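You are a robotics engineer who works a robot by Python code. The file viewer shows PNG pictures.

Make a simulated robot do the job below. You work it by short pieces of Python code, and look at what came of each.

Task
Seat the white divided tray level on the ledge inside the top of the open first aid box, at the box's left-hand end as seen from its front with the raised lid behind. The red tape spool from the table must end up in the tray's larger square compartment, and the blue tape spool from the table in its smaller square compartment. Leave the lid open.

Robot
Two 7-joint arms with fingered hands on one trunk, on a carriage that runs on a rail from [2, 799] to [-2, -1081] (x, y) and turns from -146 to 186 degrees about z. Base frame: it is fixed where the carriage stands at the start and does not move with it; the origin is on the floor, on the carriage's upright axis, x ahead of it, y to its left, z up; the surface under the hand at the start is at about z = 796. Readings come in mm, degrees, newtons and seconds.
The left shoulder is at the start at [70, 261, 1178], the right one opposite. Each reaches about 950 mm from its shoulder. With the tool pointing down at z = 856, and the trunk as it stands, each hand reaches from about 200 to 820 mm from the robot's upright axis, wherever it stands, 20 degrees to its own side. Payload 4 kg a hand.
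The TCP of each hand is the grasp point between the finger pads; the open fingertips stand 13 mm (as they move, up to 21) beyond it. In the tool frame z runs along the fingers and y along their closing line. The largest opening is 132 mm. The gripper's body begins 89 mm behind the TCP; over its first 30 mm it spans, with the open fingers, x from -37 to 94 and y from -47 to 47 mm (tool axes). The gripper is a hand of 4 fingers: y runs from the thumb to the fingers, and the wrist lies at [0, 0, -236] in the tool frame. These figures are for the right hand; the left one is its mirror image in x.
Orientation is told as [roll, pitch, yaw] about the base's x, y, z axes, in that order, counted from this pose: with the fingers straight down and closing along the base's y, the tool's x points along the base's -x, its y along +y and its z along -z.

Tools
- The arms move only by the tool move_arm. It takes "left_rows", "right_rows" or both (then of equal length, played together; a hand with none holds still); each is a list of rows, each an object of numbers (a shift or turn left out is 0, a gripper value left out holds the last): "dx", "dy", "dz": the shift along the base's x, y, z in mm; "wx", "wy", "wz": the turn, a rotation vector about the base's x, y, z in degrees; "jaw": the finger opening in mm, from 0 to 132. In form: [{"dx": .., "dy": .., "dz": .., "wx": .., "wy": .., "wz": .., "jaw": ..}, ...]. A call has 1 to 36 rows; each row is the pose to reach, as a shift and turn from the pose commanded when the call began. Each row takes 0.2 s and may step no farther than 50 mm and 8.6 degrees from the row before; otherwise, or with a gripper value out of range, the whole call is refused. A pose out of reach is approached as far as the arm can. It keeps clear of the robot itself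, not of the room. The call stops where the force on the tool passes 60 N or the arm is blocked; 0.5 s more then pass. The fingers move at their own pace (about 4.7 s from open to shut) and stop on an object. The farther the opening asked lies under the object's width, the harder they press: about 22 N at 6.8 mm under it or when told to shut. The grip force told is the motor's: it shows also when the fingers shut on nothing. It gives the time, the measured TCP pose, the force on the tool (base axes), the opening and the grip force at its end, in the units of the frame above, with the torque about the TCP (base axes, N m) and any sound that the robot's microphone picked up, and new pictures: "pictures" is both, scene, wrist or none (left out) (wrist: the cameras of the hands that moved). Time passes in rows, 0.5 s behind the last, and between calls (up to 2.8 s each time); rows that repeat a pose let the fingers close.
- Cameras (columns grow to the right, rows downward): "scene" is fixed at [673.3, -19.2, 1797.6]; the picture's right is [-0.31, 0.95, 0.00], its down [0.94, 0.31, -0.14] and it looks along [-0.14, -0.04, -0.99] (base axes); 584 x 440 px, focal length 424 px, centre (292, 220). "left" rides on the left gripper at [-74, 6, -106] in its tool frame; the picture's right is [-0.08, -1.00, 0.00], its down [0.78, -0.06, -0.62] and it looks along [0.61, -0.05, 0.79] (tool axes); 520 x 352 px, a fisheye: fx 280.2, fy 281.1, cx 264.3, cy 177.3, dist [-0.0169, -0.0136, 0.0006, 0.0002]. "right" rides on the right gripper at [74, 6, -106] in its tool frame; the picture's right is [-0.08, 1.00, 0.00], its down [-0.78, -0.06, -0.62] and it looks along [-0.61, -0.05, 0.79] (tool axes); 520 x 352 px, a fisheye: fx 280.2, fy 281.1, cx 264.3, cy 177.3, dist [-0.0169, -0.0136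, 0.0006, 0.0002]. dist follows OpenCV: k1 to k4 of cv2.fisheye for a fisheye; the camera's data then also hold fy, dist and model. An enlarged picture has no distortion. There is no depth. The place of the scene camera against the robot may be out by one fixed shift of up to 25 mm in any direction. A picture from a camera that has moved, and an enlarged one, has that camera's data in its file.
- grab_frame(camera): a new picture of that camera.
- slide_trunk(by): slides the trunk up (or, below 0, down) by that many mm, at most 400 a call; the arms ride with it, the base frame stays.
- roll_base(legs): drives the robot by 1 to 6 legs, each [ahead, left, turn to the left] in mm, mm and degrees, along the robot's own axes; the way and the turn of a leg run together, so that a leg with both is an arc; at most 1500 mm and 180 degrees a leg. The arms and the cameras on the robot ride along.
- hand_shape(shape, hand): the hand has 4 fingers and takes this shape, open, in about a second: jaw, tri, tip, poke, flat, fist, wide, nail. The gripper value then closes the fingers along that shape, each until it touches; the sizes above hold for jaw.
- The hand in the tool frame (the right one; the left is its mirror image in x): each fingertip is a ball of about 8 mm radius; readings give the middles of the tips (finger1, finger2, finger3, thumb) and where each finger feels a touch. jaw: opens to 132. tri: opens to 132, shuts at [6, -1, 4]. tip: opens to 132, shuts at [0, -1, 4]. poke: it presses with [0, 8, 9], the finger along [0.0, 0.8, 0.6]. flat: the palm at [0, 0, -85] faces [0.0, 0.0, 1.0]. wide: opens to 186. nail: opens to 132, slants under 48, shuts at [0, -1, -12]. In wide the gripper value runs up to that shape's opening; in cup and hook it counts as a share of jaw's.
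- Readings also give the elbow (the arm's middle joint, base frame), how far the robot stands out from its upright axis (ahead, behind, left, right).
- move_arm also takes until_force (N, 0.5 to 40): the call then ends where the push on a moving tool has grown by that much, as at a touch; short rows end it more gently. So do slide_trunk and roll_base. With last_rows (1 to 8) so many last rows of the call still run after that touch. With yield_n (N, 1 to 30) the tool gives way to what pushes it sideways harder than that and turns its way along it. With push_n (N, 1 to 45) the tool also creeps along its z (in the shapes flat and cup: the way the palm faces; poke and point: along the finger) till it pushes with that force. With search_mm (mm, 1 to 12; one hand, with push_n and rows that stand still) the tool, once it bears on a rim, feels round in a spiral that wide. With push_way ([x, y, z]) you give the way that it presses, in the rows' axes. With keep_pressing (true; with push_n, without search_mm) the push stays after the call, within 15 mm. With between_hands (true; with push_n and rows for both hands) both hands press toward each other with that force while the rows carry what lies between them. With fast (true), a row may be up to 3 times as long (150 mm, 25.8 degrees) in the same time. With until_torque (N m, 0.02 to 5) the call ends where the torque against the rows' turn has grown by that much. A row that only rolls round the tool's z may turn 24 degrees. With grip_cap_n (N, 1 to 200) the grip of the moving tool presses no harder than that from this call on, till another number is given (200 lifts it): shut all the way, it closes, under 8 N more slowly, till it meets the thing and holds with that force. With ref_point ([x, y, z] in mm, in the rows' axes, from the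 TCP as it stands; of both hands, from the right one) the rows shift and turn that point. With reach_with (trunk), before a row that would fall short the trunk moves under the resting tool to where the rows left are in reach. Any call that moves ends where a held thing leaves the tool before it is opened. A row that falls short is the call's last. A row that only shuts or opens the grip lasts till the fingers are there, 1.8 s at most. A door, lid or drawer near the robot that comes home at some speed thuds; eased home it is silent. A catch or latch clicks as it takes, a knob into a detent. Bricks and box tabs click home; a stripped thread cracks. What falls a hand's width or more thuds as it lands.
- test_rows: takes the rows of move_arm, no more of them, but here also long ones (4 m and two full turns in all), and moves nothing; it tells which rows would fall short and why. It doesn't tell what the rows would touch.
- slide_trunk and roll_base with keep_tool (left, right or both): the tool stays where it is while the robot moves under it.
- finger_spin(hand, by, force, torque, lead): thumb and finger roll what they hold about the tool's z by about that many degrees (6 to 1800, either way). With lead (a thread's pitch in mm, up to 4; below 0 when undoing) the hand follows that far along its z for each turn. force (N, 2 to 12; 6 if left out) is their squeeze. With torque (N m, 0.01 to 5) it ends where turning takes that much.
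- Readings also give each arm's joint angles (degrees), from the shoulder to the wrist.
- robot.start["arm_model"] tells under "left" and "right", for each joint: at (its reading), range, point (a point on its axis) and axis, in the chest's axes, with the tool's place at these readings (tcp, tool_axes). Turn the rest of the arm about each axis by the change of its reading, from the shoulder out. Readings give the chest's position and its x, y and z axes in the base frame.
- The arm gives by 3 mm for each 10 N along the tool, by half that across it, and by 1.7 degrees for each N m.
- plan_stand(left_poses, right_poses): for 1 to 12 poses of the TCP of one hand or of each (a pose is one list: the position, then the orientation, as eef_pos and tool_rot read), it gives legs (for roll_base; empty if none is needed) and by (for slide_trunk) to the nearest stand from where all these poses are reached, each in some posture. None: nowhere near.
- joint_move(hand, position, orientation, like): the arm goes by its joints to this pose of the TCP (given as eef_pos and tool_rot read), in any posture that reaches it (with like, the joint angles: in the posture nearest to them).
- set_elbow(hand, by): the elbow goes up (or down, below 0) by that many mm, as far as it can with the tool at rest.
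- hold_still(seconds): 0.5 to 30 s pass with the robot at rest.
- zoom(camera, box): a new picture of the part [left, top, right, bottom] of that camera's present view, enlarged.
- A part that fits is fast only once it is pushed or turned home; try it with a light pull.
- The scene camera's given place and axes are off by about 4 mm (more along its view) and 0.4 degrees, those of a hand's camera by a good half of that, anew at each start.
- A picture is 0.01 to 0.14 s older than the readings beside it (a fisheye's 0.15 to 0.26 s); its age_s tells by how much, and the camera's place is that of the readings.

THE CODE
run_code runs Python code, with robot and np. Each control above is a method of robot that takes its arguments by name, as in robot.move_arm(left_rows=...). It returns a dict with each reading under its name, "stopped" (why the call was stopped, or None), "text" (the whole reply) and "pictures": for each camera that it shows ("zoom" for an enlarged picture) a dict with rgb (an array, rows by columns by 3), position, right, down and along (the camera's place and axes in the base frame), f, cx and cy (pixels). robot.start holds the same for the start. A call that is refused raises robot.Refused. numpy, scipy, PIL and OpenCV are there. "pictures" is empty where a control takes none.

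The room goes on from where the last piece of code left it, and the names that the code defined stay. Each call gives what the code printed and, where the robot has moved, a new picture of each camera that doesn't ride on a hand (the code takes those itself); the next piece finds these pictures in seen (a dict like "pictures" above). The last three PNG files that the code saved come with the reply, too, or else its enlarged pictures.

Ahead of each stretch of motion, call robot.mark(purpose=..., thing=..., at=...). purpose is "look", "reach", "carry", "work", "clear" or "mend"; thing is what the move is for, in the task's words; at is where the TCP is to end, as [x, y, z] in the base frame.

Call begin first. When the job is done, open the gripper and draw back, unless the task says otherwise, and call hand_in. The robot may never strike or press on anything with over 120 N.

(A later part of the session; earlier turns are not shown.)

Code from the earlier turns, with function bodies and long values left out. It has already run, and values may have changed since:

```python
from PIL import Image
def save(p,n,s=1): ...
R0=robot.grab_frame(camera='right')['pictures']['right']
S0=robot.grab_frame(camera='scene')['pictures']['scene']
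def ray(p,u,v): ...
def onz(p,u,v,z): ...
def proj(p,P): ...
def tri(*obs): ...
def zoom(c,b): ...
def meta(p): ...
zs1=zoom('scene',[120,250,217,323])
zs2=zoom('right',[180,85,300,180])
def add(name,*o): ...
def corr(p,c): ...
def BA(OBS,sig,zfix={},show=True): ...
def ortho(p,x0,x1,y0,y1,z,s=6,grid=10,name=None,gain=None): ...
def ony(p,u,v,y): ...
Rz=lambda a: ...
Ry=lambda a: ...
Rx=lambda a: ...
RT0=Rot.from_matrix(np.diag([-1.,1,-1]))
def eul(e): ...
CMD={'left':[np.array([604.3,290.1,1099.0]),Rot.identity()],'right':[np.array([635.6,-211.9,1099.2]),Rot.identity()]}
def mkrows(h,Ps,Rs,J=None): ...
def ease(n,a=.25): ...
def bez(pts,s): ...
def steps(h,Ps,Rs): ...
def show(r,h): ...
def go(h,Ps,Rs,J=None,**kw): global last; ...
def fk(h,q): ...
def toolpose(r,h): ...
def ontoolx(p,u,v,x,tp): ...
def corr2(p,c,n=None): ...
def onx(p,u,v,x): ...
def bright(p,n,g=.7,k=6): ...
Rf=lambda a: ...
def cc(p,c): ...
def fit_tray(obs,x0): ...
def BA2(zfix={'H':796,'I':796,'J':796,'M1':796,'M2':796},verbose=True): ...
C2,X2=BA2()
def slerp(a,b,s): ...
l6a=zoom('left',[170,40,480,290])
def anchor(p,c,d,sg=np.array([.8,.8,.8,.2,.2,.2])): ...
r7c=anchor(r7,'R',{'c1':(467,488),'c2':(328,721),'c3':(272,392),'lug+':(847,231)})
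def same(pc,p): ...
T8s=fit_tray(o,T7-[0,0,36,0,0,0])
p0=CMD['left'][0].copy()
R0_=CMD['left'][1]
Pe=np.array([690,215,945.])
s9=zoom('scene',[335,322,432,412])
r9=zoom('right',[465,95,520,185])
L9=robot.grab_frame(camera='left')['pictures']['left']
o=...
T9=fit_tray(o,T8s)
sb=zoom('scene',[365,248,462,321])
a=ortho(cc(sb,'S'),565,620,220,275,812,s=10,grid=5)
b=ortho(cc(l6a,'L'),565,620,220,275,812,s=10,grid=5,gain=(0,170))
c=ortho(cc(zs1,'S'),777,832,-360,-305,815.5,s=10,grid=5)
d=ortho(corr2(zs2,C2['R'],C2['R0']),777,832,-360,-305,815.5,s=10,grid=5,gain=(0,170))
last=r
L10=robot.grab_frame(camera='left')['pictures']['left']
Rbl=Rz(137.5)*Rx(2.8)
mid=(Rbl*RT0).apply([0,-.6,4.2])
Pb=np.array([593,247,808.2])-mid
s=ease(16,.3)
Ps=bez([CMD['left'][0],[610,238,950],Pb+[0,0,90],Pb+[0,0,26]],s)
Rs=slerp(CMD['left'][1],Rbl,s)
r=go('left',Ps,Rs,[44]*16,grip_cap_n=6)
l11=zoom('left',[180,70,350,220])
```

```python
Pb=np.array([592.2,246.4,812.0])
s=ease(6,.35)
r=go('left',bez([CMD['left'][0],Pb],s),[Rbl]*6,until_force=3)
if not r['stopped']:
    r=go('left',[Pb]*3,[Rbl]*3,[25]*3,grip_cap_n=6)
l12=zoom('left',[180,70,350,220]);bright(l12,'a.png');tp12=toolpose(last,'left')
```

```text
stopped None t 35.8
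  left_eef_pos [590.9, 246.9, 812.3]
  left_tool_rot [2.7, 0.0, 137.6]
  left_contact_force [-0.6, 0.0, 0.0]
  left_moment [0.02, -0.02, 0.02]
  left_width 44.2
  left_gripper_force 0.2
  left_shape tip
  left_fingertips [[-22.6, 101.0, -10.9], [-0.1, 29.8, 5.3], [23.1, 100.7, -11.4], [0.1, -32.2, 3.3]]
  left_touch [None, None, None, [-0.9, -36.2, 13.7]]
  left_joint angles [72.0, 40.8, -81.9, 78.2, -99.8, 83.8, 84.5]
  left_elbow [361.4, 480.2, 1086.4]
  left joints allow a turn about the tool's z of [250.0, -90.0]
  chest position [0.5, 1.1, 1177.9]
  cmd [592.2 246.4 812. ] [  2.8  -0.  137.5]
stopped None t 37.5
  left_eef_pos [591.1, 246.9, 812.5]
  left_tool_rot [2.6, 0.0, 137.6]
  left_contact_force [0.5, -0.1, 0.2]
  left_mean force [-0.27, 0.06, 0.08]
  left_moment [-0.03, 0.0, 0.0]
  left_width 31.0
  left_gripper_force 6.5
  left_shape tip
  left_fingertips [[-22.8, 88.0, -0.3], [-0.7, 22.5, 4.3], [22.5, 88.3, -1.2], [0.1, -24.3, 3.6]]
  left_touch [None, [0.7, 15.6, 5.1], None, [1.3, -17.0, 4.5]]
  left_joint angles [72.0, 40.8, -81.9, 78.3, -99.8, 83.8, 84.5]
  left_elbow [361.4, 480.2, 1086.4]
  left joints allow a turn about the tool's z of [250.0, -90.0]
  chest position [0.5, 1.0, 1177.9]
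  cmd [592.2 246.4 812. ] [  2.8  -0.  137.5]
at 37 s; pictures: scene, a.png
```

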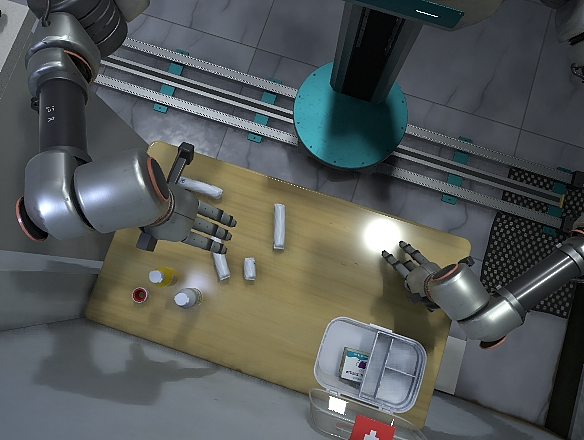

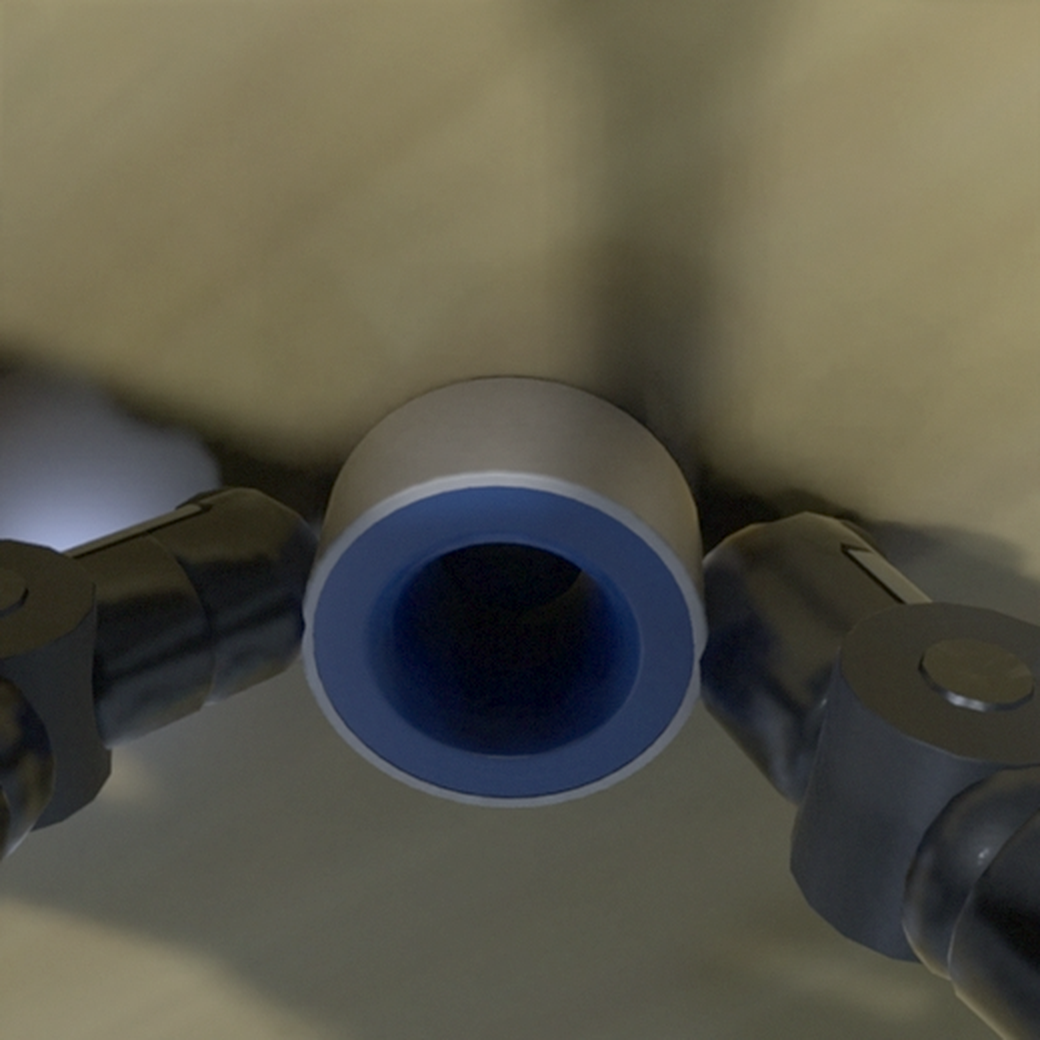

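```python
fh=ontoolx(cc(l12,'L'),-15/2,590/2,-9,tp12);th=ontoolx(cc(l12,'L'),978/2,675/2,-9,tp12);print(fh,th)
def seg(a,b,n=60): return np.linspace(np.array(a,float),np.array(b,float),n)
def edges(T):
    R=Rz(T[5]);O=T[:3]
    arc=lambda sx:np.array([[sx*(66.7-28+28*np.cos(a)),68.5-28+28*np.sin(a),24.3] for a in np.linspace(0,np.pi/2,20)])
    E=np.vstack([seg([-62,.9,22],[62,.9,22],120),seg([-5.6,0,22],[-5.6,67,22]),seg([-3.8,0,22],[-3.8,67,22]),seg([-66.7,-33,24.3],[-66.7,41,24.3]),seg([66.7,-33,24.3],[66.7,41,24.3]),seg([-39,70.3,24.3],[39,70.3,24.3]),arc(1),arc(-1),seg([-67,-32.5,24.3],[67,-32.5,24.3],100),
      seg([-71.5,-130,26.6],[-71.5,45,26.6],150),seg([-74,-130,26.6],[-74,45,26.6],150),seg([71.5,-130,26.6],[71.5,45,26.6],150),seg([-45,75.3,26.6],[45,75.3,26.6]),seg([-77.5,-54,23.5],[-77.5,-6,23.5])])
    return O+R.apply(E)
def clear(Cs,R,T,hz,opn=2.5,mir=1,tipz=12):
    # Cs: middle of the pinch; returns the clearances
    M=(R*RT0);P=Cs-M.apply([0,-.9,4]);E=edges(T);out={}
    parts={'finger':([0,22.5+opn,4.8],[0,fh[1]+opn,fh[2]],10),'thumb':([0,-24.3-opn,3.3],[0,th[1]-opn,th[2]],10),'sp1':([23,88,-.5],[23,88,-30],10),'sp2':([-23,88,-.5],[-23,88,-30],10)}
    for k,(a,b,r) in parts.items():
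        S=P+M.apply(seg(a,b,14));out[k]=np.linalg.norm(S[:,None]-E[None],axis=2).min()-r
    out['nail']=(P+M.apply([0,-29-opn,14]))[2]-(T[2]+2.1)
    return P,out
for yaw in (132,135,138):
  for roll in (6,9,12):
    for h in (3,5):
        best=None
        for x in np.arange(742,751,1.):
            for y in np.arange(249,259,1.):
                P,o_=clear(np.array([x,y,T9[2]+2.1+12+h]),Rz(yaw)*Rx(roll),T9,h)
                m=min(o_['finger'],o_['thumb'])
                if best is None or m>best[0]: best=(m,x,y,P,o_)
        print(yaw,roll,h,best[1:4],{k:round(v,1) for k,v in best[4].items()})
```

```text
[ -9.   38.8 -12.9] [ -9.  -32.  -15.9]
132 6 3 (np.float64(746.0), np.float64(258.0), array([745.6, 257.7, 878.6])) {'finger': np.float64(-1.9), 'thumb': np.float64(-2.3), 'sp1': np.float64(0.3), 'sp2': np.float64(29.1), 'nail': np.float64(1.9)}
132 6 5 (np.float64(746.0), np.float64(258.0), array([745.6, 257.7, 880.6])) {'finger': np.float64(-0.9), 'thumb': np.float64(-1.6), 'sp1': np.float64(1.8), 'sp2': np.float64(29.6), 'nail': np.float64(3.9)}
132 9 3 (np.float64(745.0), np.float64(258.0), array([744.8, 257.8, 878.6])) {'finger': np.float64(-1.6), 'thumb': np.float64(-2.3), 'sp1': np.float64(4.1), 'sp2': np.float64(30.7), 'nail': np.float64(0.3)}
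132 9 5 (np.float64(745.0), np.float64(258.0), array([744.8, 257.8, 880.6])) {'finger': np.float64(-0.7), 'thumb': np.float64(-1.5), 'sp1': np.float64(5.5), 'sp2': np.float64(31.3), 'nail': np.float64(2.3)}
132 12 3 (np.float64(743.0), np.float64(249.0), array([743. , 249. , 878.6])) {'finger': np.float64(-2.3), 'thumb': np.float64(-1.6), 'sp1': np.float64(8.1), 'sp2': np.float64(33.1), 'nail': np.float64(-1.1)}
132 12 5 (np.float64(743.0), np.float64(249.0), array([743. , 249. , 880.6])) {'finger': np.float64(-1.5), 'thumb': np.float64(-0.7), 'sp1': np.float64(9.6), 'sp2': np.float64(33.9), 'nail': np.float64(0.9)}
135 6 3 (np.float64(746.0), np.float64(257.0), array([745.7, 256.7, 878.6])) {'finger': np.float64(-0.8), 'thumb': np.float64(-1.3), 'sp1': np.float64(-2.2), 'sp2': np.float64(26.7), 'nail': np.float64(1.9)}
135 6 5 (np.float64(746.0), np.float64(257.0), array([745.7, 256.7, 880.6])) {'finger': np.float64(0.1), 'thumb': np.float64(-0.6), 'sp1': np.float64(-0.9), 'sp2': np.float64(27.1), 'nail': np.float64(3.9)}
135 9 3 (np.float64(745.0), np.float64(255.0), array([744.8, 254.8, 878.6])) {'finger': np.float64(-0.6), 'thumb': np.float64(-1.2), 'sp1': np.float64(1.3), 'sp2': np.float64(28.2), 'nail': np.float64(0.3)}
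135 9 5 (np.float64(745.0), np.float64(255.0), array([744.8, 254.8, 880.6])) {'finger': np.float64(0.3), 'thumb': np.float64(-0.5), 'sp1': np.float64(2.9), 'sp2': np.float64(28.9), 'nail': np.float64(2.3)}
135 12 3 (np.float64(743.0), np.float64(249.0), array([743. , 249. , 878.6])) {'finger': np.float64(-1.3), 'thumb': np.float64(-0.5), 'sp1': np.float64(5.7), 'sp2': np.float64(31.0), 'nail': np.float64(-1.1)}
135 12 5 (np.float64(744.0), np.float64(254.0), array([744. , 254. , 880.6])) {'finger': np.float64(0.3), 'thumb': np.float64(-0.5), 'sp1': np.float64(7.0), 'sp2': np.float64(31.0), 'nail': np.float64(0.9)}
138 6 3 (np.float64(746.0), np.float64(254.0), array([745.7, 253.6, 878.6])) {'finger': np.float64(0.4), 'thumb': np.float64(-0.2), 'sp1': np.float64(-5.1), 'sp2': np.float64(24.2), 'nail': np.float64(1.9)}
138 6 5 (np.float64(746.0), np.float64(254.0), array([745.7, 253.6, 880.6])) {'finger': np.float64(1.3), 'thumb': np.float64(0.5), 'sp1': np.float64(-3.3), 'sp2': np.float64(24.6), 'nail': np.float64(3.9)}
138 9 3 (np.float64(745.0), np.float64(253.0), array([744.8, 252.8, 878.6])) {'finger': np.float64(0.5), 'thumb': np.float64(-0.1), 'sp1': np.float64(-0.7), 'sp2': np.float64(25.8), 'nail': np.float64(0.3)}
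138 9 5 (np.float64(745.0), np.float64(253.0), array([744.8, 252.8, 880.6])) {'finger': np.float64(1.3), 'thumb': np.float64(0.6), 'sp1': np.float64(1.2), 'sp2': np.float64(26.6), 'nail': np.float64(2.3)}
138 12 3 (np.float64(744.0), np.float64(252.0), array([744. , 252. , 878.6])) {'finger': np.float64(0.6), 'thumb': np.float64(-0.2), 'sp1': np.float64(3.7), 'sp2': np.float64(27.8), 'nail': np.float64(-1.1)}
138 12 5 (np.float64(744.0), np.float64(252.0), array([744. , 252. , 880.6])) {'finger': np.float64(1.3), 'thumb': np.float64(0.6), 'sp1': np.float64(5.7), 'sp2': np.float64(28.8), 'nail': np.float64(0.9)}
at 37 s; pictures: none, as the robot has not moved
```

```python
Pp=np.array([744.5,252.3,881.0]);Rp=Rz(139)*Rx(10.5)
robot.mark(purpose='carry',thing='blue tape spool',at=[float(v) for v in Pp])
s=ease(17,.3);p0=CMD['left'][0]
Ps=bez([p0,p0+[0,0,110],[650,250,950],Pp+[-8,0,62],Pp+[0,0,28]],s);Rs=slerp(CMD['left'][1],Rp,s)
t=robot.test_rows(left_rows=mkrows('left',list(Ps)+[Pp],Rs+[Rp]))['text'];print(t,steps('left',Ps,Rs))
if t.startswith('every'):
    r=go('left',Ps,Rs)
    l13=zoom('left',[130,30,420,300]);bright(l13,'a.png');tp13=toolpose(last,'left')
    ortho(cc(l13,'L'),700,860,175,305,T9[2]+22,s=6,gain=(0,170),name='o1.png');
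```

```text
every row is in reach
left fingertips at the last pose, as now bent (base frame): [[670.0, 202.0, 898.0], [730.0, 235.0, 880.0], [705.0, 172.0, 898.0], [760.0, 270.0, 874.0]] (np.float64(20.302800393312555), np.float64(0.6592039961468772))
stopped None t 41.3
  left_eef_pos [745.0, 252.8, 910.0]
  left_tool_rot [10.3, -0.1, 138.9]
  left_contact_force [0.6, 0.4, -0.5]
  left_moment [0.0, -0.03, -0.01]
  left_width 30.4
  left_gripper_force 5.7
  left_shape tip
  left_fingertips [[-22.9, 80.9, 2.5], [-0.7, 22.5, 4.3], [23.1, 86.7, -0.3], [0.1, -24.3, 3.6]]
  left_touch [None, [1.0, 16.0, 4.2], None, [1.3, -17.3, 3.2]]
  left_joint angles [85.9, 9.6, -78.6, 5.5, -93.9, 94.5, 44.7]
  left_elbow [441.3, 293.1, 1157.5]
  left joints allow a turn about the tool's z of [220.0, -120.0]
  chest position [0.5, 1.1, 1177.9]
  cmd [744.5 252.3 909. ] [ 10.5   0.  139. ]
at 41 s; pictures: scene, a.png, o1.png
```

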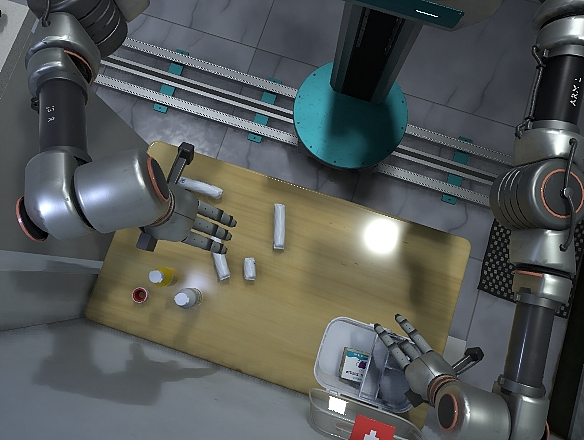

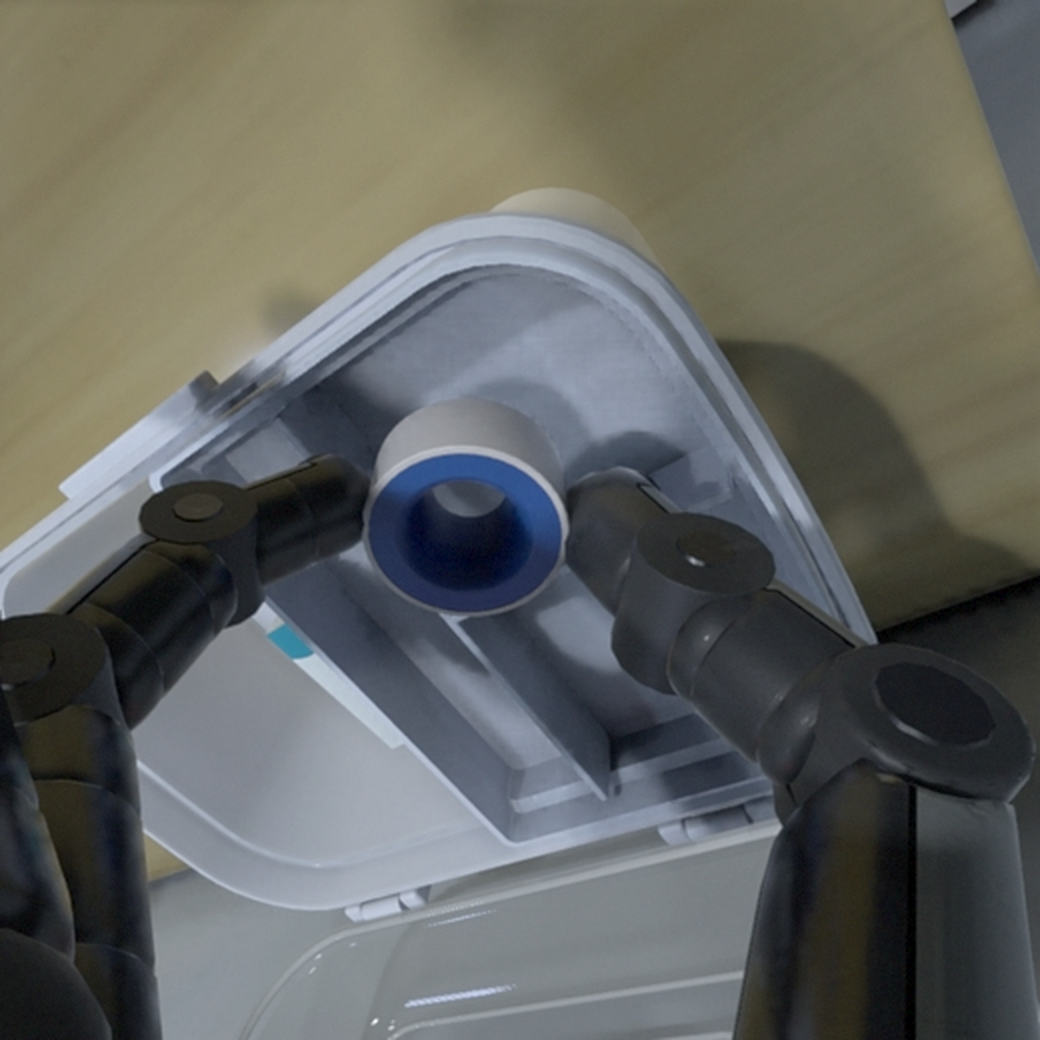

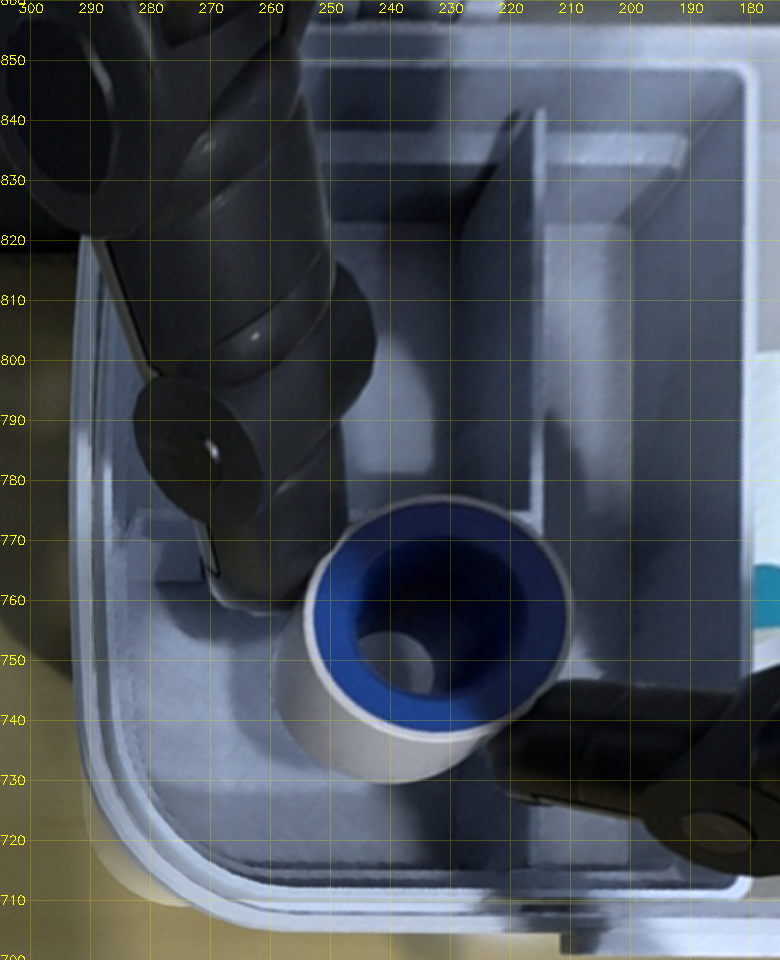

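```python
Pp=np.array([742.3,250.1,880.5])
s=ease(7,.35);p0=CMD['left'][0]
Ps=bez([p0,Pp+[0,0,20],Pp],s)
print(robot.test_rows(left_rows=mkrows('left',Ps,[Rp]*7))['text'])
r=go('left',Ps,[Rp]*7,until_force=2.5)
l14=zoom('left',[130,30,420,300]);bright(l14,'a.png');tp14=toolpose(last,'left')
r14=zoom('right',[465,95,520,185]);bright(r14,'r.png')
```

```text
every row is in reach
left fingertips at the last pose, as now bent (base frame): [[673.0, 205.0, 892.0], [727.0, 233.0, 880.0], [704.0, 170.0, 896.0], [757.0, 268.0, 873.0]]
stopped None t 43.2
  left_eef_pos [743.1, 251.0, 880.3]
  left_tool_rot [10.3, -0.1, 138.9]
  left_contact_force [-0.2, -1.1, -0.2]
  left_moment [0.0, 0.02, -0.05]
  left_width 30.4
  left_gripper_force 5.9
  left_shape tip
  left_fingertips [[-22.9, 80.9, 2.5], [-0.7, 22.5, 4.3], [23.1, 86.7, -0.3], [0.1, -24.3, 3.6]]
  left_touch [None, [1.2, 16.4, 4.4], None, [1.5, -17.1, 4.3]]
  left_joint angles [83.4, 10.1, -78.6, 7.0, -93.8, 92.1, 45.4]
  left_elbow [436.3, 296.1, 1143.2]
  left joints allow a turn about the tool's z of [220.0, -120.0]
  chest position [0.5, 1.1, 1177.9]
  cmd [742.3 250.1 880.5] [ 10.5   0.  139. ]
at 43 s; pictures: scene, a.png, r.png
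```

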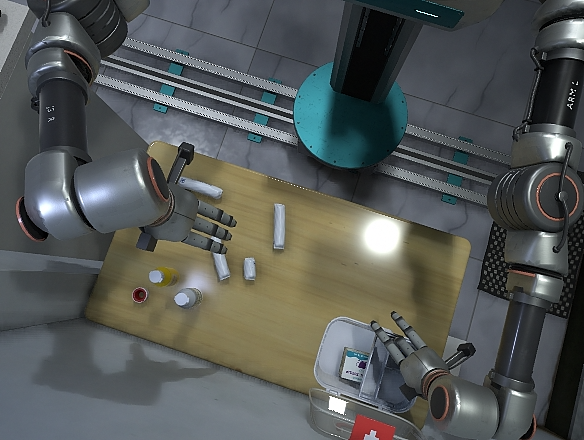

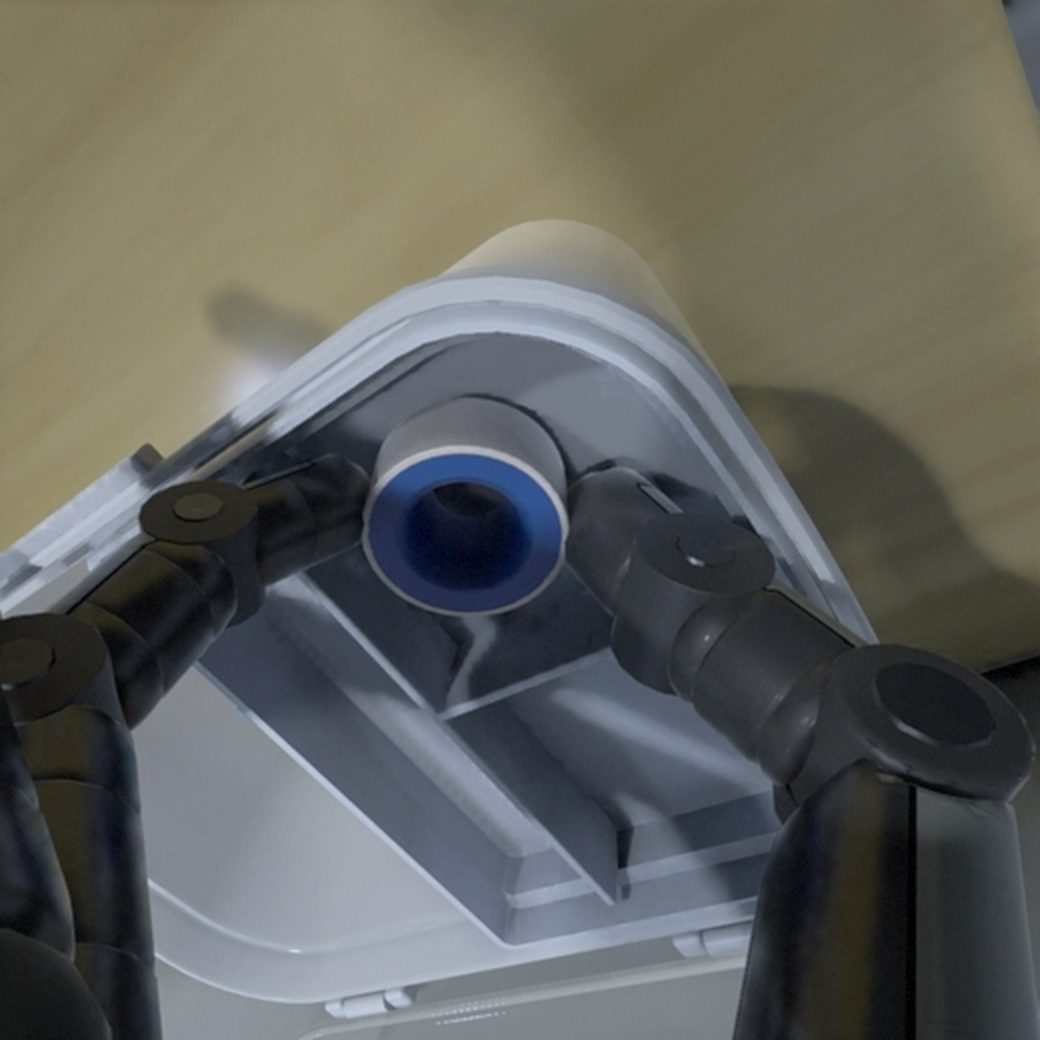

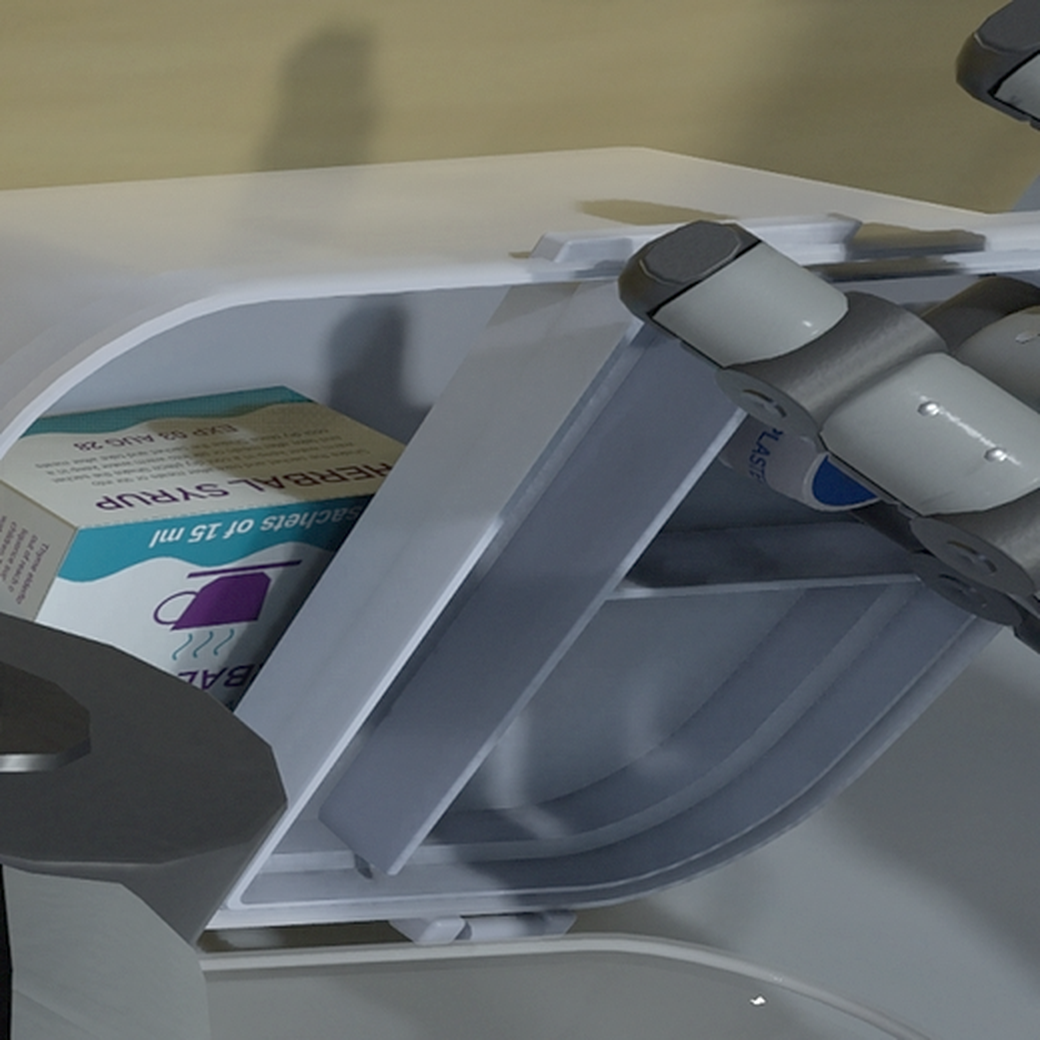

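```python
Pe=np.array([600,290,985.])
robot.mark(purpose='clear',thing='blue tape spool',at=[float(v) for v in Pe])
s=ease(12,.35);p0=CMD['left'][0].copy()
Ps=[p0,p0]+list(bez([p0,p0+[0,0,55],p0+[-10,3,90],Pe],s))
Rs=[Rp]*2+slerp(Rp,Rz(139),np.clip((s-.15)/.85,0,1))
r=go('left',Ps,Rs,[37]*6+[45]*8)
s15=zoom('scene',[335,322,432,412]);bright(s15,'s.png')
r15=zoom('right',[465,95,520,185]);bright(r15,'r.png')
pS=cc(S0,'S');print('skirting',[onz(pS,u/2,v/2,0) for u,v in [(0,500),(205,521)]],[onz(pS,u/2,v/2,0) for u,v in [(895,672),(933,682)]])
```

```text
stopped None t 46.9
  left_eef_pos [599.5, 291.6, 986.2]
  left_tool_rot [0.0, 0.1, 139.0]
  left_contact_force [0.0, -0.5, 0.1]
  left_moment [0.04, 0.0, -0.01]
  left_width 44.9
  left_gripper_force 0.0
  left_shape tip
  left_fingertips [[-23.0, 99.5, -9.7], [0.1, 30.0, 5.0], [22.7, 98.7, -7.8], [0.1, -31.9, 2.7]]
  left_joint angles [86.8, 45.7, -77.7, 81.4, -93.7, 99.5, 84.1]
  left_elbow [351.5, 506.1, 1171.4]
  left joints allow a turn about the tool's z of [250.0, -90.0]
  chest position [0.6, 1.0, 1177.9]
  cmd [600. 290. 985.] [  0.   0. 139.]
skirting [array([  922.5, -1228.5,     0. ]), array([ 831. , -801.3,    0. ])] [array([684.8, 650.4,   0. ]), array([680.3, 728.8,   0. ])]
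at 47 s; pictures: scene, s.png, r.png
```

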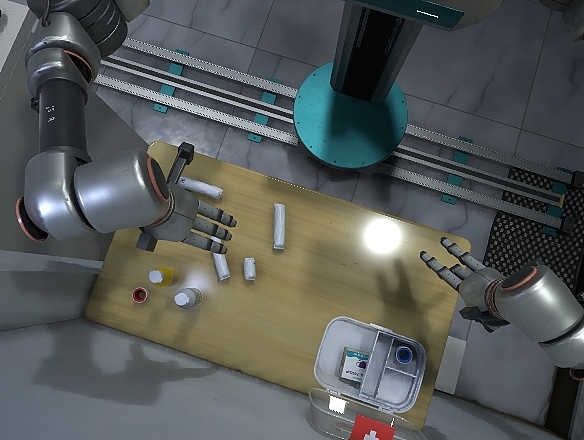

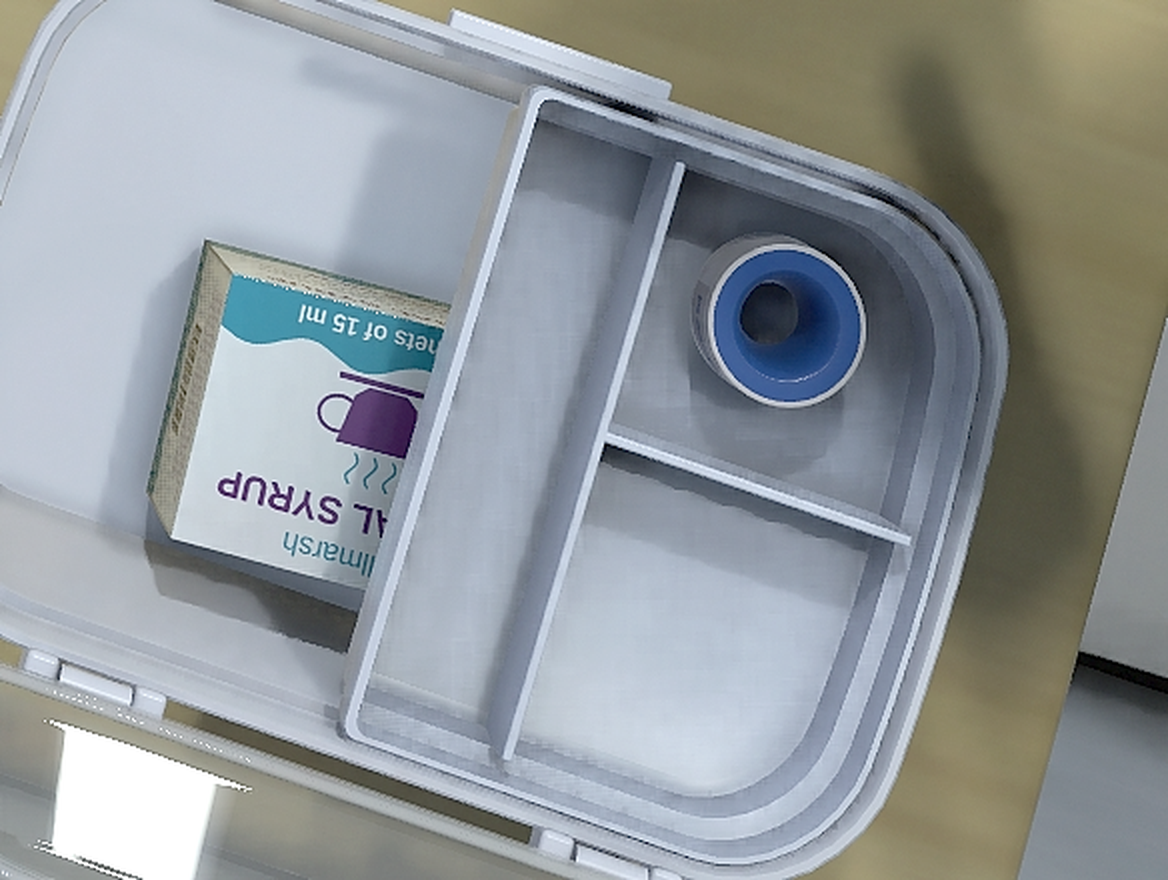

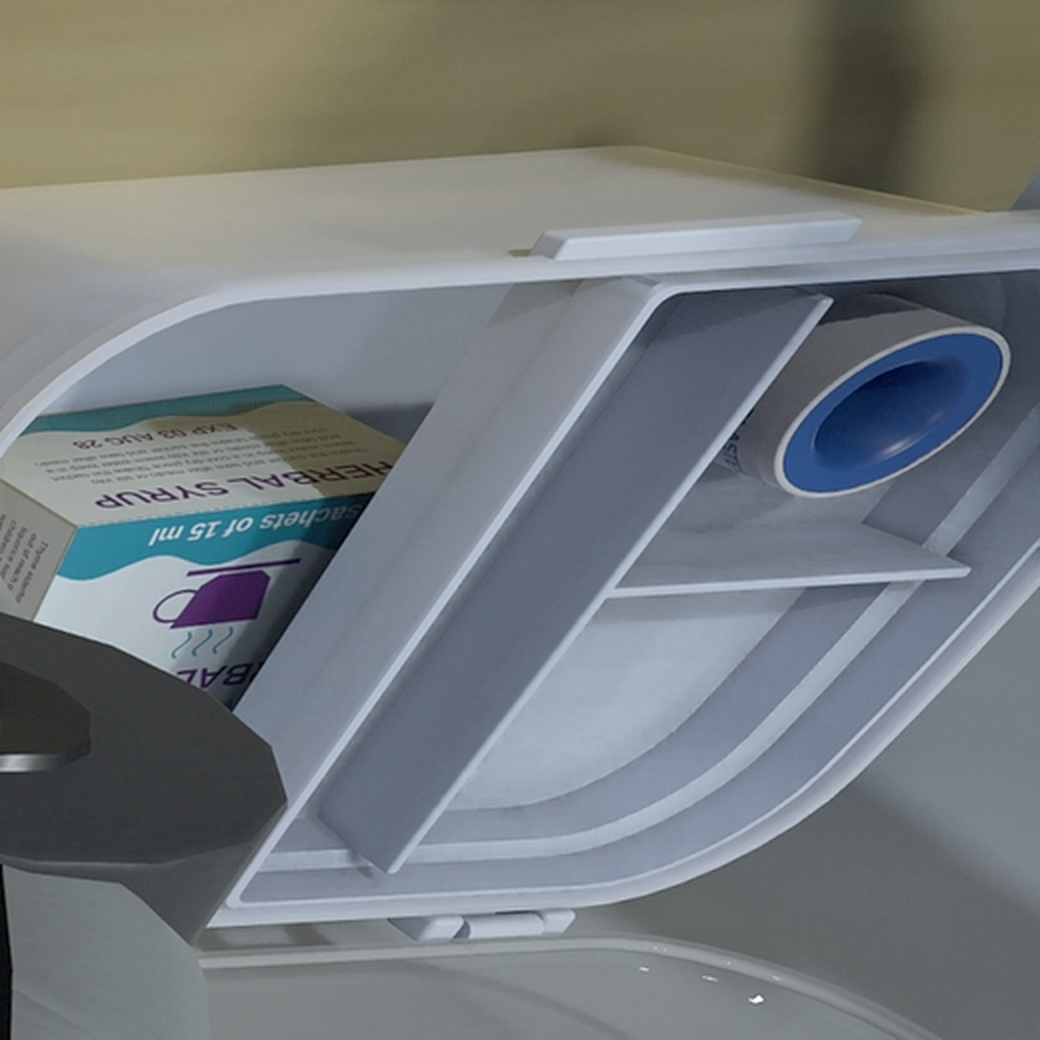

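```python
pR=corr2(R0,C2['R'],C2['R0'])
def vert(a,b):
    (o1,d1),(o2,d2)=a,b
    t=np.linalg.solve(np.c_[d1[:2],-d2[:2]],(o2-o1)[:2]);return o1+t[0]*d1,o2+t[1]*d2
for su,ru in [((205,521),(262,200)),((0,500),(0,525)),((195,545),(285,292)),((0,545),(95,670)),((172,635),(320,370)),((0,662),(285,445))]:
    print(vert(ray(pS,su[0]/2,su[1]/2),ray(pR,ru[0]/2,ru[1]/2)))
print('edge at the near side',[ray(pS,u/2,v/2)[1] for u,v in [(295,285),(185,185)]])
ra=zoom('right',[0,0,200,352]);bright(ra,'a.png')
sa=zoom('scene',[0,220,200,440]);bright(sa,'s.png')
sa2=zoom('scene',[400,150,584,440]);bright(sa2,'r.png')
```

```text
(array([ 787.9, -587.8,  481.5]), array([ 787.9, -587.8,  549.9]))
(array([ 803.3, -650.4,  845.8]), array([ 803.3, -650.4, 1079.2]))
(array([ 787. , -441.5,  813.1]), array([ 787. , -441.5,  812.4]))
(array([ 801.5, -465.4, 1095.2]), array([ 801.5, -465.4, 1160.2]))
(array([ 899.3, -451.5,  761.1]), array([ 899.3, -451.5,  784.2]))
(array([ 899.9, -456.5, 1049.5]), array([ 899.9, -456.5,  889.2]))
edge at the near side [array([-0.2, -0.4, -0.9]), array([-0.2, -0.5, -0.8])]
at 47 s; pictures: a.png, s.png, r.png
```

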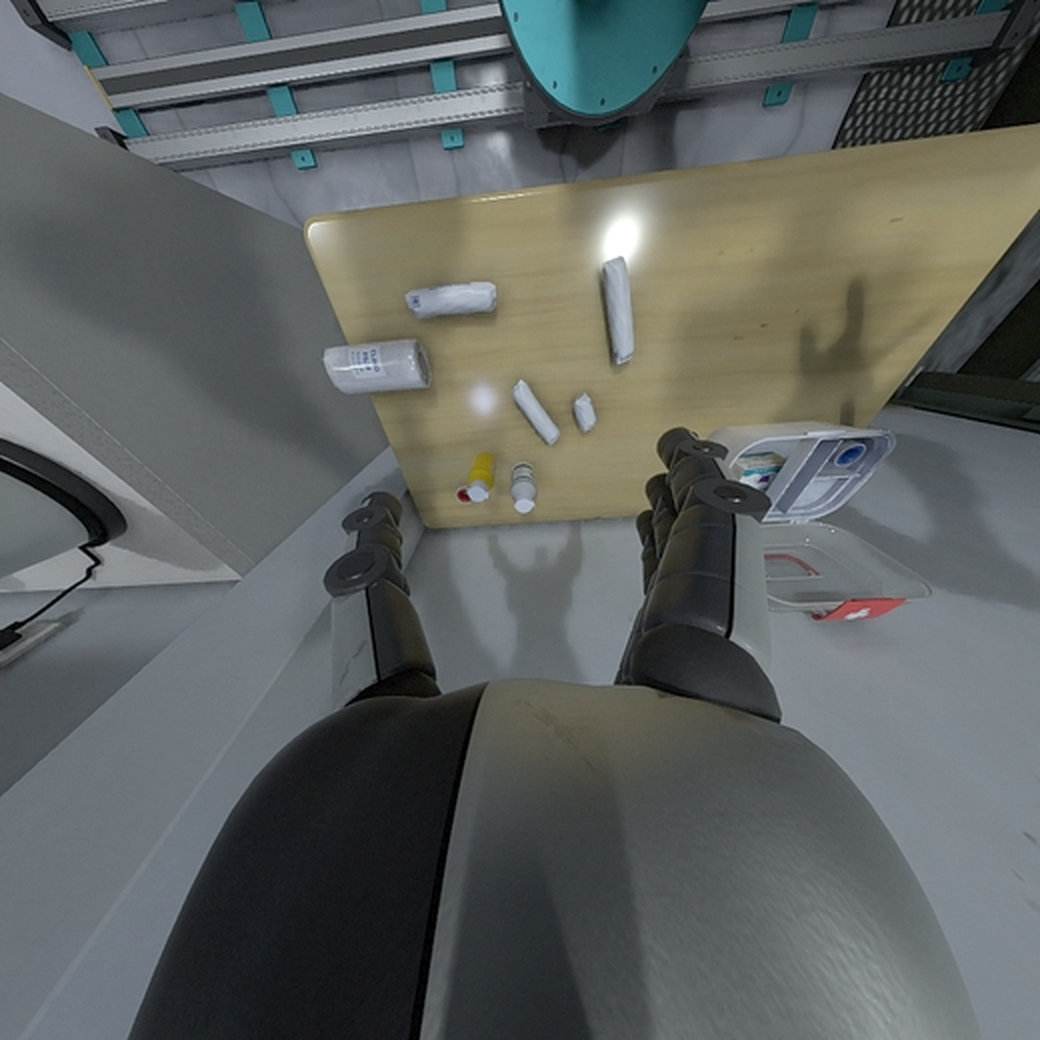

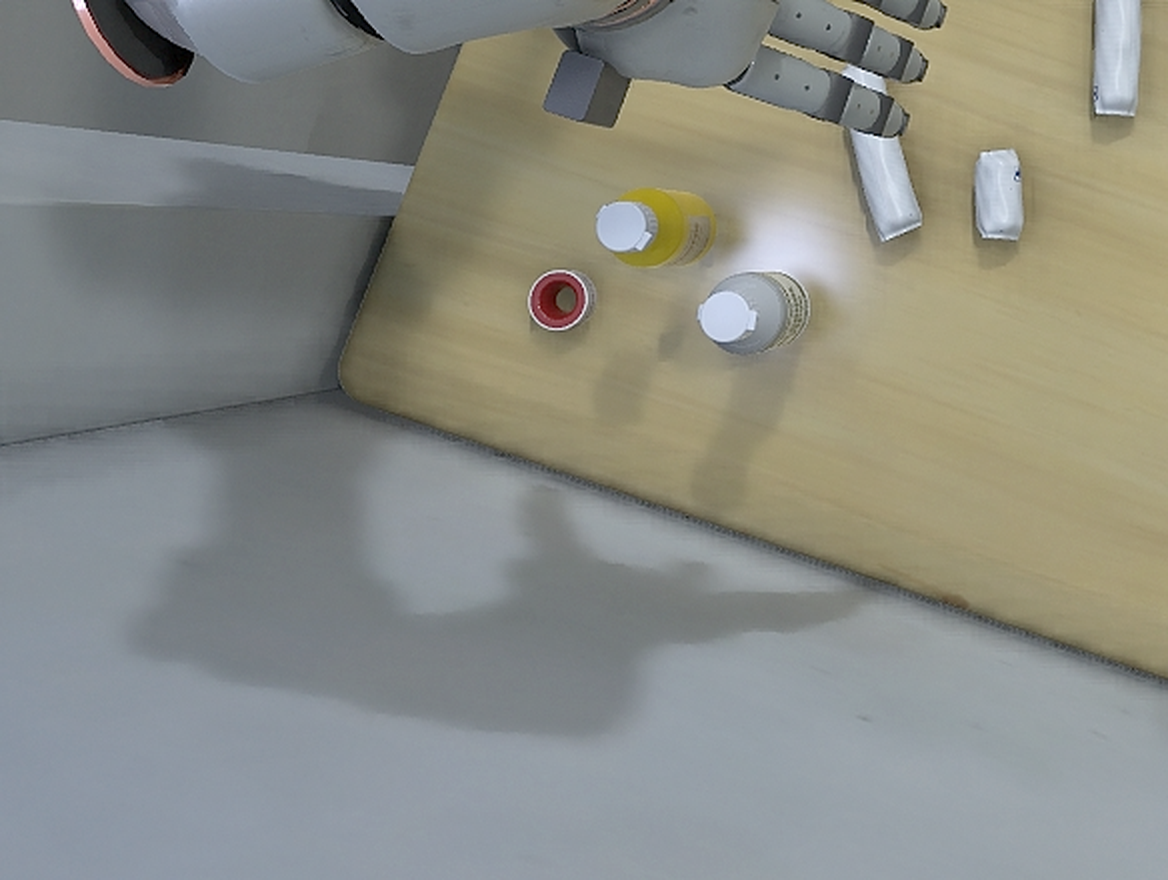

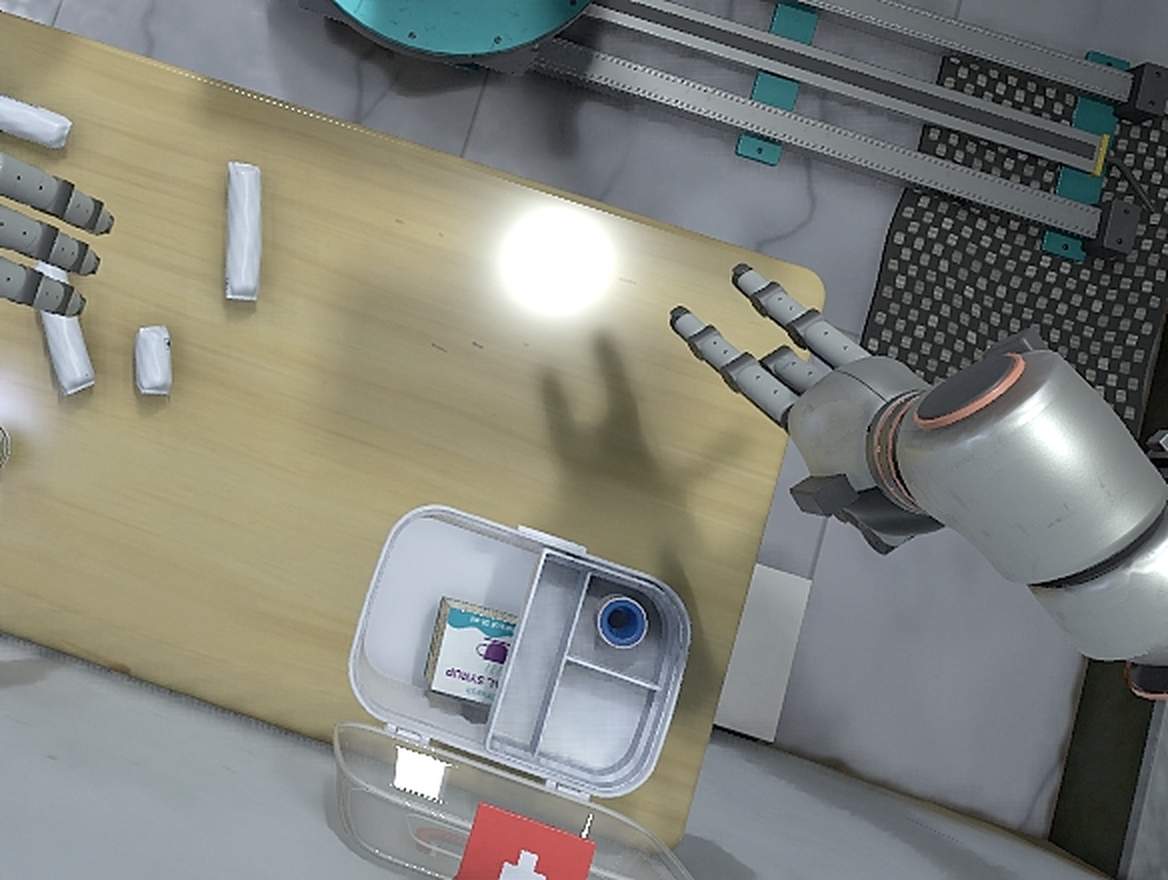

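```python
lid=np.vstack([seg([858,80,888],[858,298,888]),seg([858,298,888],[858,298,1036]),seg([858,80,1036],[858,298,1036]),seg([840,153,1042],[840,223,1042]),seg([840,153,1033],[840,223,1033]),seg([840,223,1040],[890,223,1040])])
body=[([0,0,-100],[0,0,-135],48),([0,0,-135],[0,0,-190],45),([0,0,-236],[0,0,-237],72),([-48,0,-108],[-48,0,-135],11),([40,6,-115],[82,6,-122],18),([0,-32,-16],[0,-54,-44],12),([0,-54,-44],[0,-38,-90],14)]
def bodyclear(P,R,E):
    M=R*RT0
    return min(np.linalg.norm((P+M.apply(seg(a,b,8)))[:,None]-E[None],axis=2).min()-r for a,b,r in body)
# right hand: tool x -> yaw+180; Ry(-t) leans the wrist to the camera's side
Rr=lambda yaw,tilt,roll:Rz(yaw)*Rx(roll)*Ry(-tilt)
print((Rr(45,25,0)*RT0).apply([0,0,-236]))
resu=[]
for yaw in (36,40,44):
  for tilt in (20,25):
    for roll in (5,8,11):
        h=5;best=None
        for x in np.arange(806,819,1.5):
            for y in np.arange(246,259,1.5):
                P,o_=clear(np.array([x,y,T9[2]+2.1+13+h]),Rr(yaw,tilt,roll),T9,h)
                m=min(o_['finger'],o_['thumb'])
                if best is None or m>best[0]: best=(m,x,y,P,o_)
        bc=min(bodyclear(best[3]+[0,0,dz],Rr(yaw,tilt,roll),lid) for dz in (0,15,30))
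        print(yaw,tilt,roll,best[3],{k:float(round(v,1)) for k,v in best[4].items()},'lid %.0f'%bc)
```

```text
[-70.5 -70.5 213.9]
36 20 5 [816.6 253.2 881.4] {'finger': 0.8, 'thumb': 0.2, 'sp1': 7.1, 'sp2': 35.2, 'nail': 6.0} lid 4
36 20 8 [816.7 254.5 881.4] {'finger': 0.4, 'thumb': 0.3, 'sp1': 9.4, 'sp2': 37.3, 'nail': 4.4} lid 0
36 20 11 [804.8 255.8 881.4] {'finger': -0.1, 'thumb': 0.0, 'sp1': 11.8, 'sp2': 39.3, 'nail': 2.9} lid 9
36 25 5 [804.3 254.5 881.2] {'finger': -0.3, 'thumb': 0.7, 'sp1': 8.3, 'sp2': 36.2, 'nail': 6.3} lid 24
36 25 8 [816.4 254.3 881.3] {'finger': 0.5, 'thumb': -0.5, 'sp1': 8.9, 'sp2': 37.1, 'nail': 4.8} lid 9
36 25 11 [816.5 255.7 881.3] {'finger': -0.2, 'thumb': -0.7, 'sp1': 11.5, 'sp2': 39.4, 'nail': 3.3} lid 6
40 20 5 [816.6 253.1 881.4] {'finger': 2.2, 'thumb': 1.1, 'sp1': 2.1, 'sp2': 32.6, 'nail': 6.0} lid 1
40 20 8 [816.7 254.4 881.4] {'finger': 1.7, 'thumb': 1.2, 'sp1': 4.5, 'sp2': 34.8, 'nail': 4.4} lid -2
40 20 11 [810.8 255.7 881.4] {'finger': 1.0, 'thumb': 1.0, 'sp1': 7.0, 'sp2': 37.1, 'nail': 2.9} lid -0
40 25 5 [808.8 254.4 881.2] {'finger': 1.1, 'thumb': 1.6, 'sp1': 3.2, 'sp2': 33.7, 'nail': 6.3} lid 17
40 25 8 [806.  255.7 881.3] {'finger': 0.5, 'thumb': 1.4, 'sp1': 6.2, 'sp2': 35.9, 'nail': 4.8} lid 17
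40 25 11 [816.6 255.6 881.3] {'finger': 1.0, 'thumb': 0.1, 'sp1': 6.8, 'sp2': 37.1, 'nail': 3.3} lid 3
44 20 5 [810.6 254.5 881.4] {'finger': 2.3, 'thumb': 3.4, 'sp1': -0.7, 'sp2': 31.0, 'nail': 6.0} lid 5
44 20 8 [815.3 254.3 881.4] {'finger': 3.1, 'thumb': 2.2, 'sp1': -0.5, 'sp2': 32.0, 'nail': 4.4} lid -4
44 20 11 [815.4 255.7 881.4] {'finger': 2.3, 'thumb': 2.1, 'sp1': 2.4, 'sp2': 34.5, 'nail': 2.9} lid -8
44 25 5 [811.9 254.2 881.2] {'finger': 2.5, 'thumb': 2.6, 'sp1': -1.7, 'sp2': 30.8, 'nail': 6.3} lid 12
44 25 8 [809.  255.6 881.3] {'finger': 1.8, 'thumb': 2.4, 'sp1': 1.7, 'sp2': 33.2, 'nail': 4.8} lid 11
44 25 11 [816.7 255.5 881.3] {'finger': 2.3, 'thumb': 1.1, 'sp1': 1.9, 'sp2': 34.5, 'nail': 3.3} lid -0
at 47 s; pictures: none, as the robot has not moved
```

```python
robot.mark(purpose='reach',thing='red tape spool',at=[804.4,-332,813.5])
r=robot.roll_base(legs=[[0,0,38]],keep_tool='right');last=r;print(r['text'])
if not r['stopped']:
    r=robot.hand_shape(shape='tip',hand='right');last=r;show(r,'right')
```

```text
time_s: 52.8
left_eef_pos: [290.6, 600.5, 985.7]
left_tool_rot: [0.1, 0.0, 177.3]
left_contact_force: [1.0, 0.2, -0.3]
left_moment: [-0.02, 0.0, 0.01]
left_width: 44.9
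left_gripper_force: 0.0
left_shape: tip
left_fingertips: [[-23.0, 99.5, -9.7], [0.1, 30.0, 5.0], [22.7, 98.7, -7.8], [0.1, -31.9, 2.7]]
left_joint angles: [86.8, 45.7, -77.7, 81.3, -93.7, 99.5, 84.0]
left_elbow: [-34.5, 615.7, 1168.3]
right_eef_pos: [637.3, -210.1, 1098.2]
right_tool_rot: [0.1, -0.1, 0.4]
right_contact_force: [0.5, 0.0, 0.2]
right_moment: [0.0, -0.01, -0.04]
right_width: 131.9
right_gripper_force: 0.1
right_shape: jaw
right_fingertips: [[22.7, 73.9, 6.1], [0.2, 74.2, 5.2], [-22.7, 73.9, 5.4], [0.1, -75.0, 3.8]]
right_joint angles: [87.6, 92.7, -62.1, 100.0, -85.2, 115.0, 136.3]
right_elbow: [455.9, -448.1, 1192.5]
trunk travel left (down, up): [-656.0, 284.0]
robot x, y, heading: [-2.1, -6.0, 38.2]
stands out: [722.0, 897.0, 866.0, 1088.0]
chest position: [0.6, 0.9, 1177.9]
chest axes: [[0.7853, 0.6191, 0.0], [-0.6191, 0.7853, 0.0001], [0.0001, -0.0001, 1.0]]
stopped None t 53.7
  right_eef_pos [637.3, -209.9, 1098.4]
  right_tool_rot [0.1, -0.1, 0.4]
  right_contact_force [-0.6, -0.2, -0.4]
  right_moment [0.03, -0.01, -0.01]
  right_width 132.0
  right_gripper_force 0.1
  right_shape tip
  right_fingertips [[22.1, 100.0, -11.2], [0.2, 74.2, 5.2], [-23.5, 100.1, -11.0], [-0.7, -75.6, 3.9]]
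  right_joint angles [87.6, 92.7, -62.1, 100.0, -85.2, 115.0, 136.3]
  right_elbow [457.3, -445.4, 1195.2]
  chest position [0.5, 1.0, 1177.9]
at 54 s; pictures: scene
```

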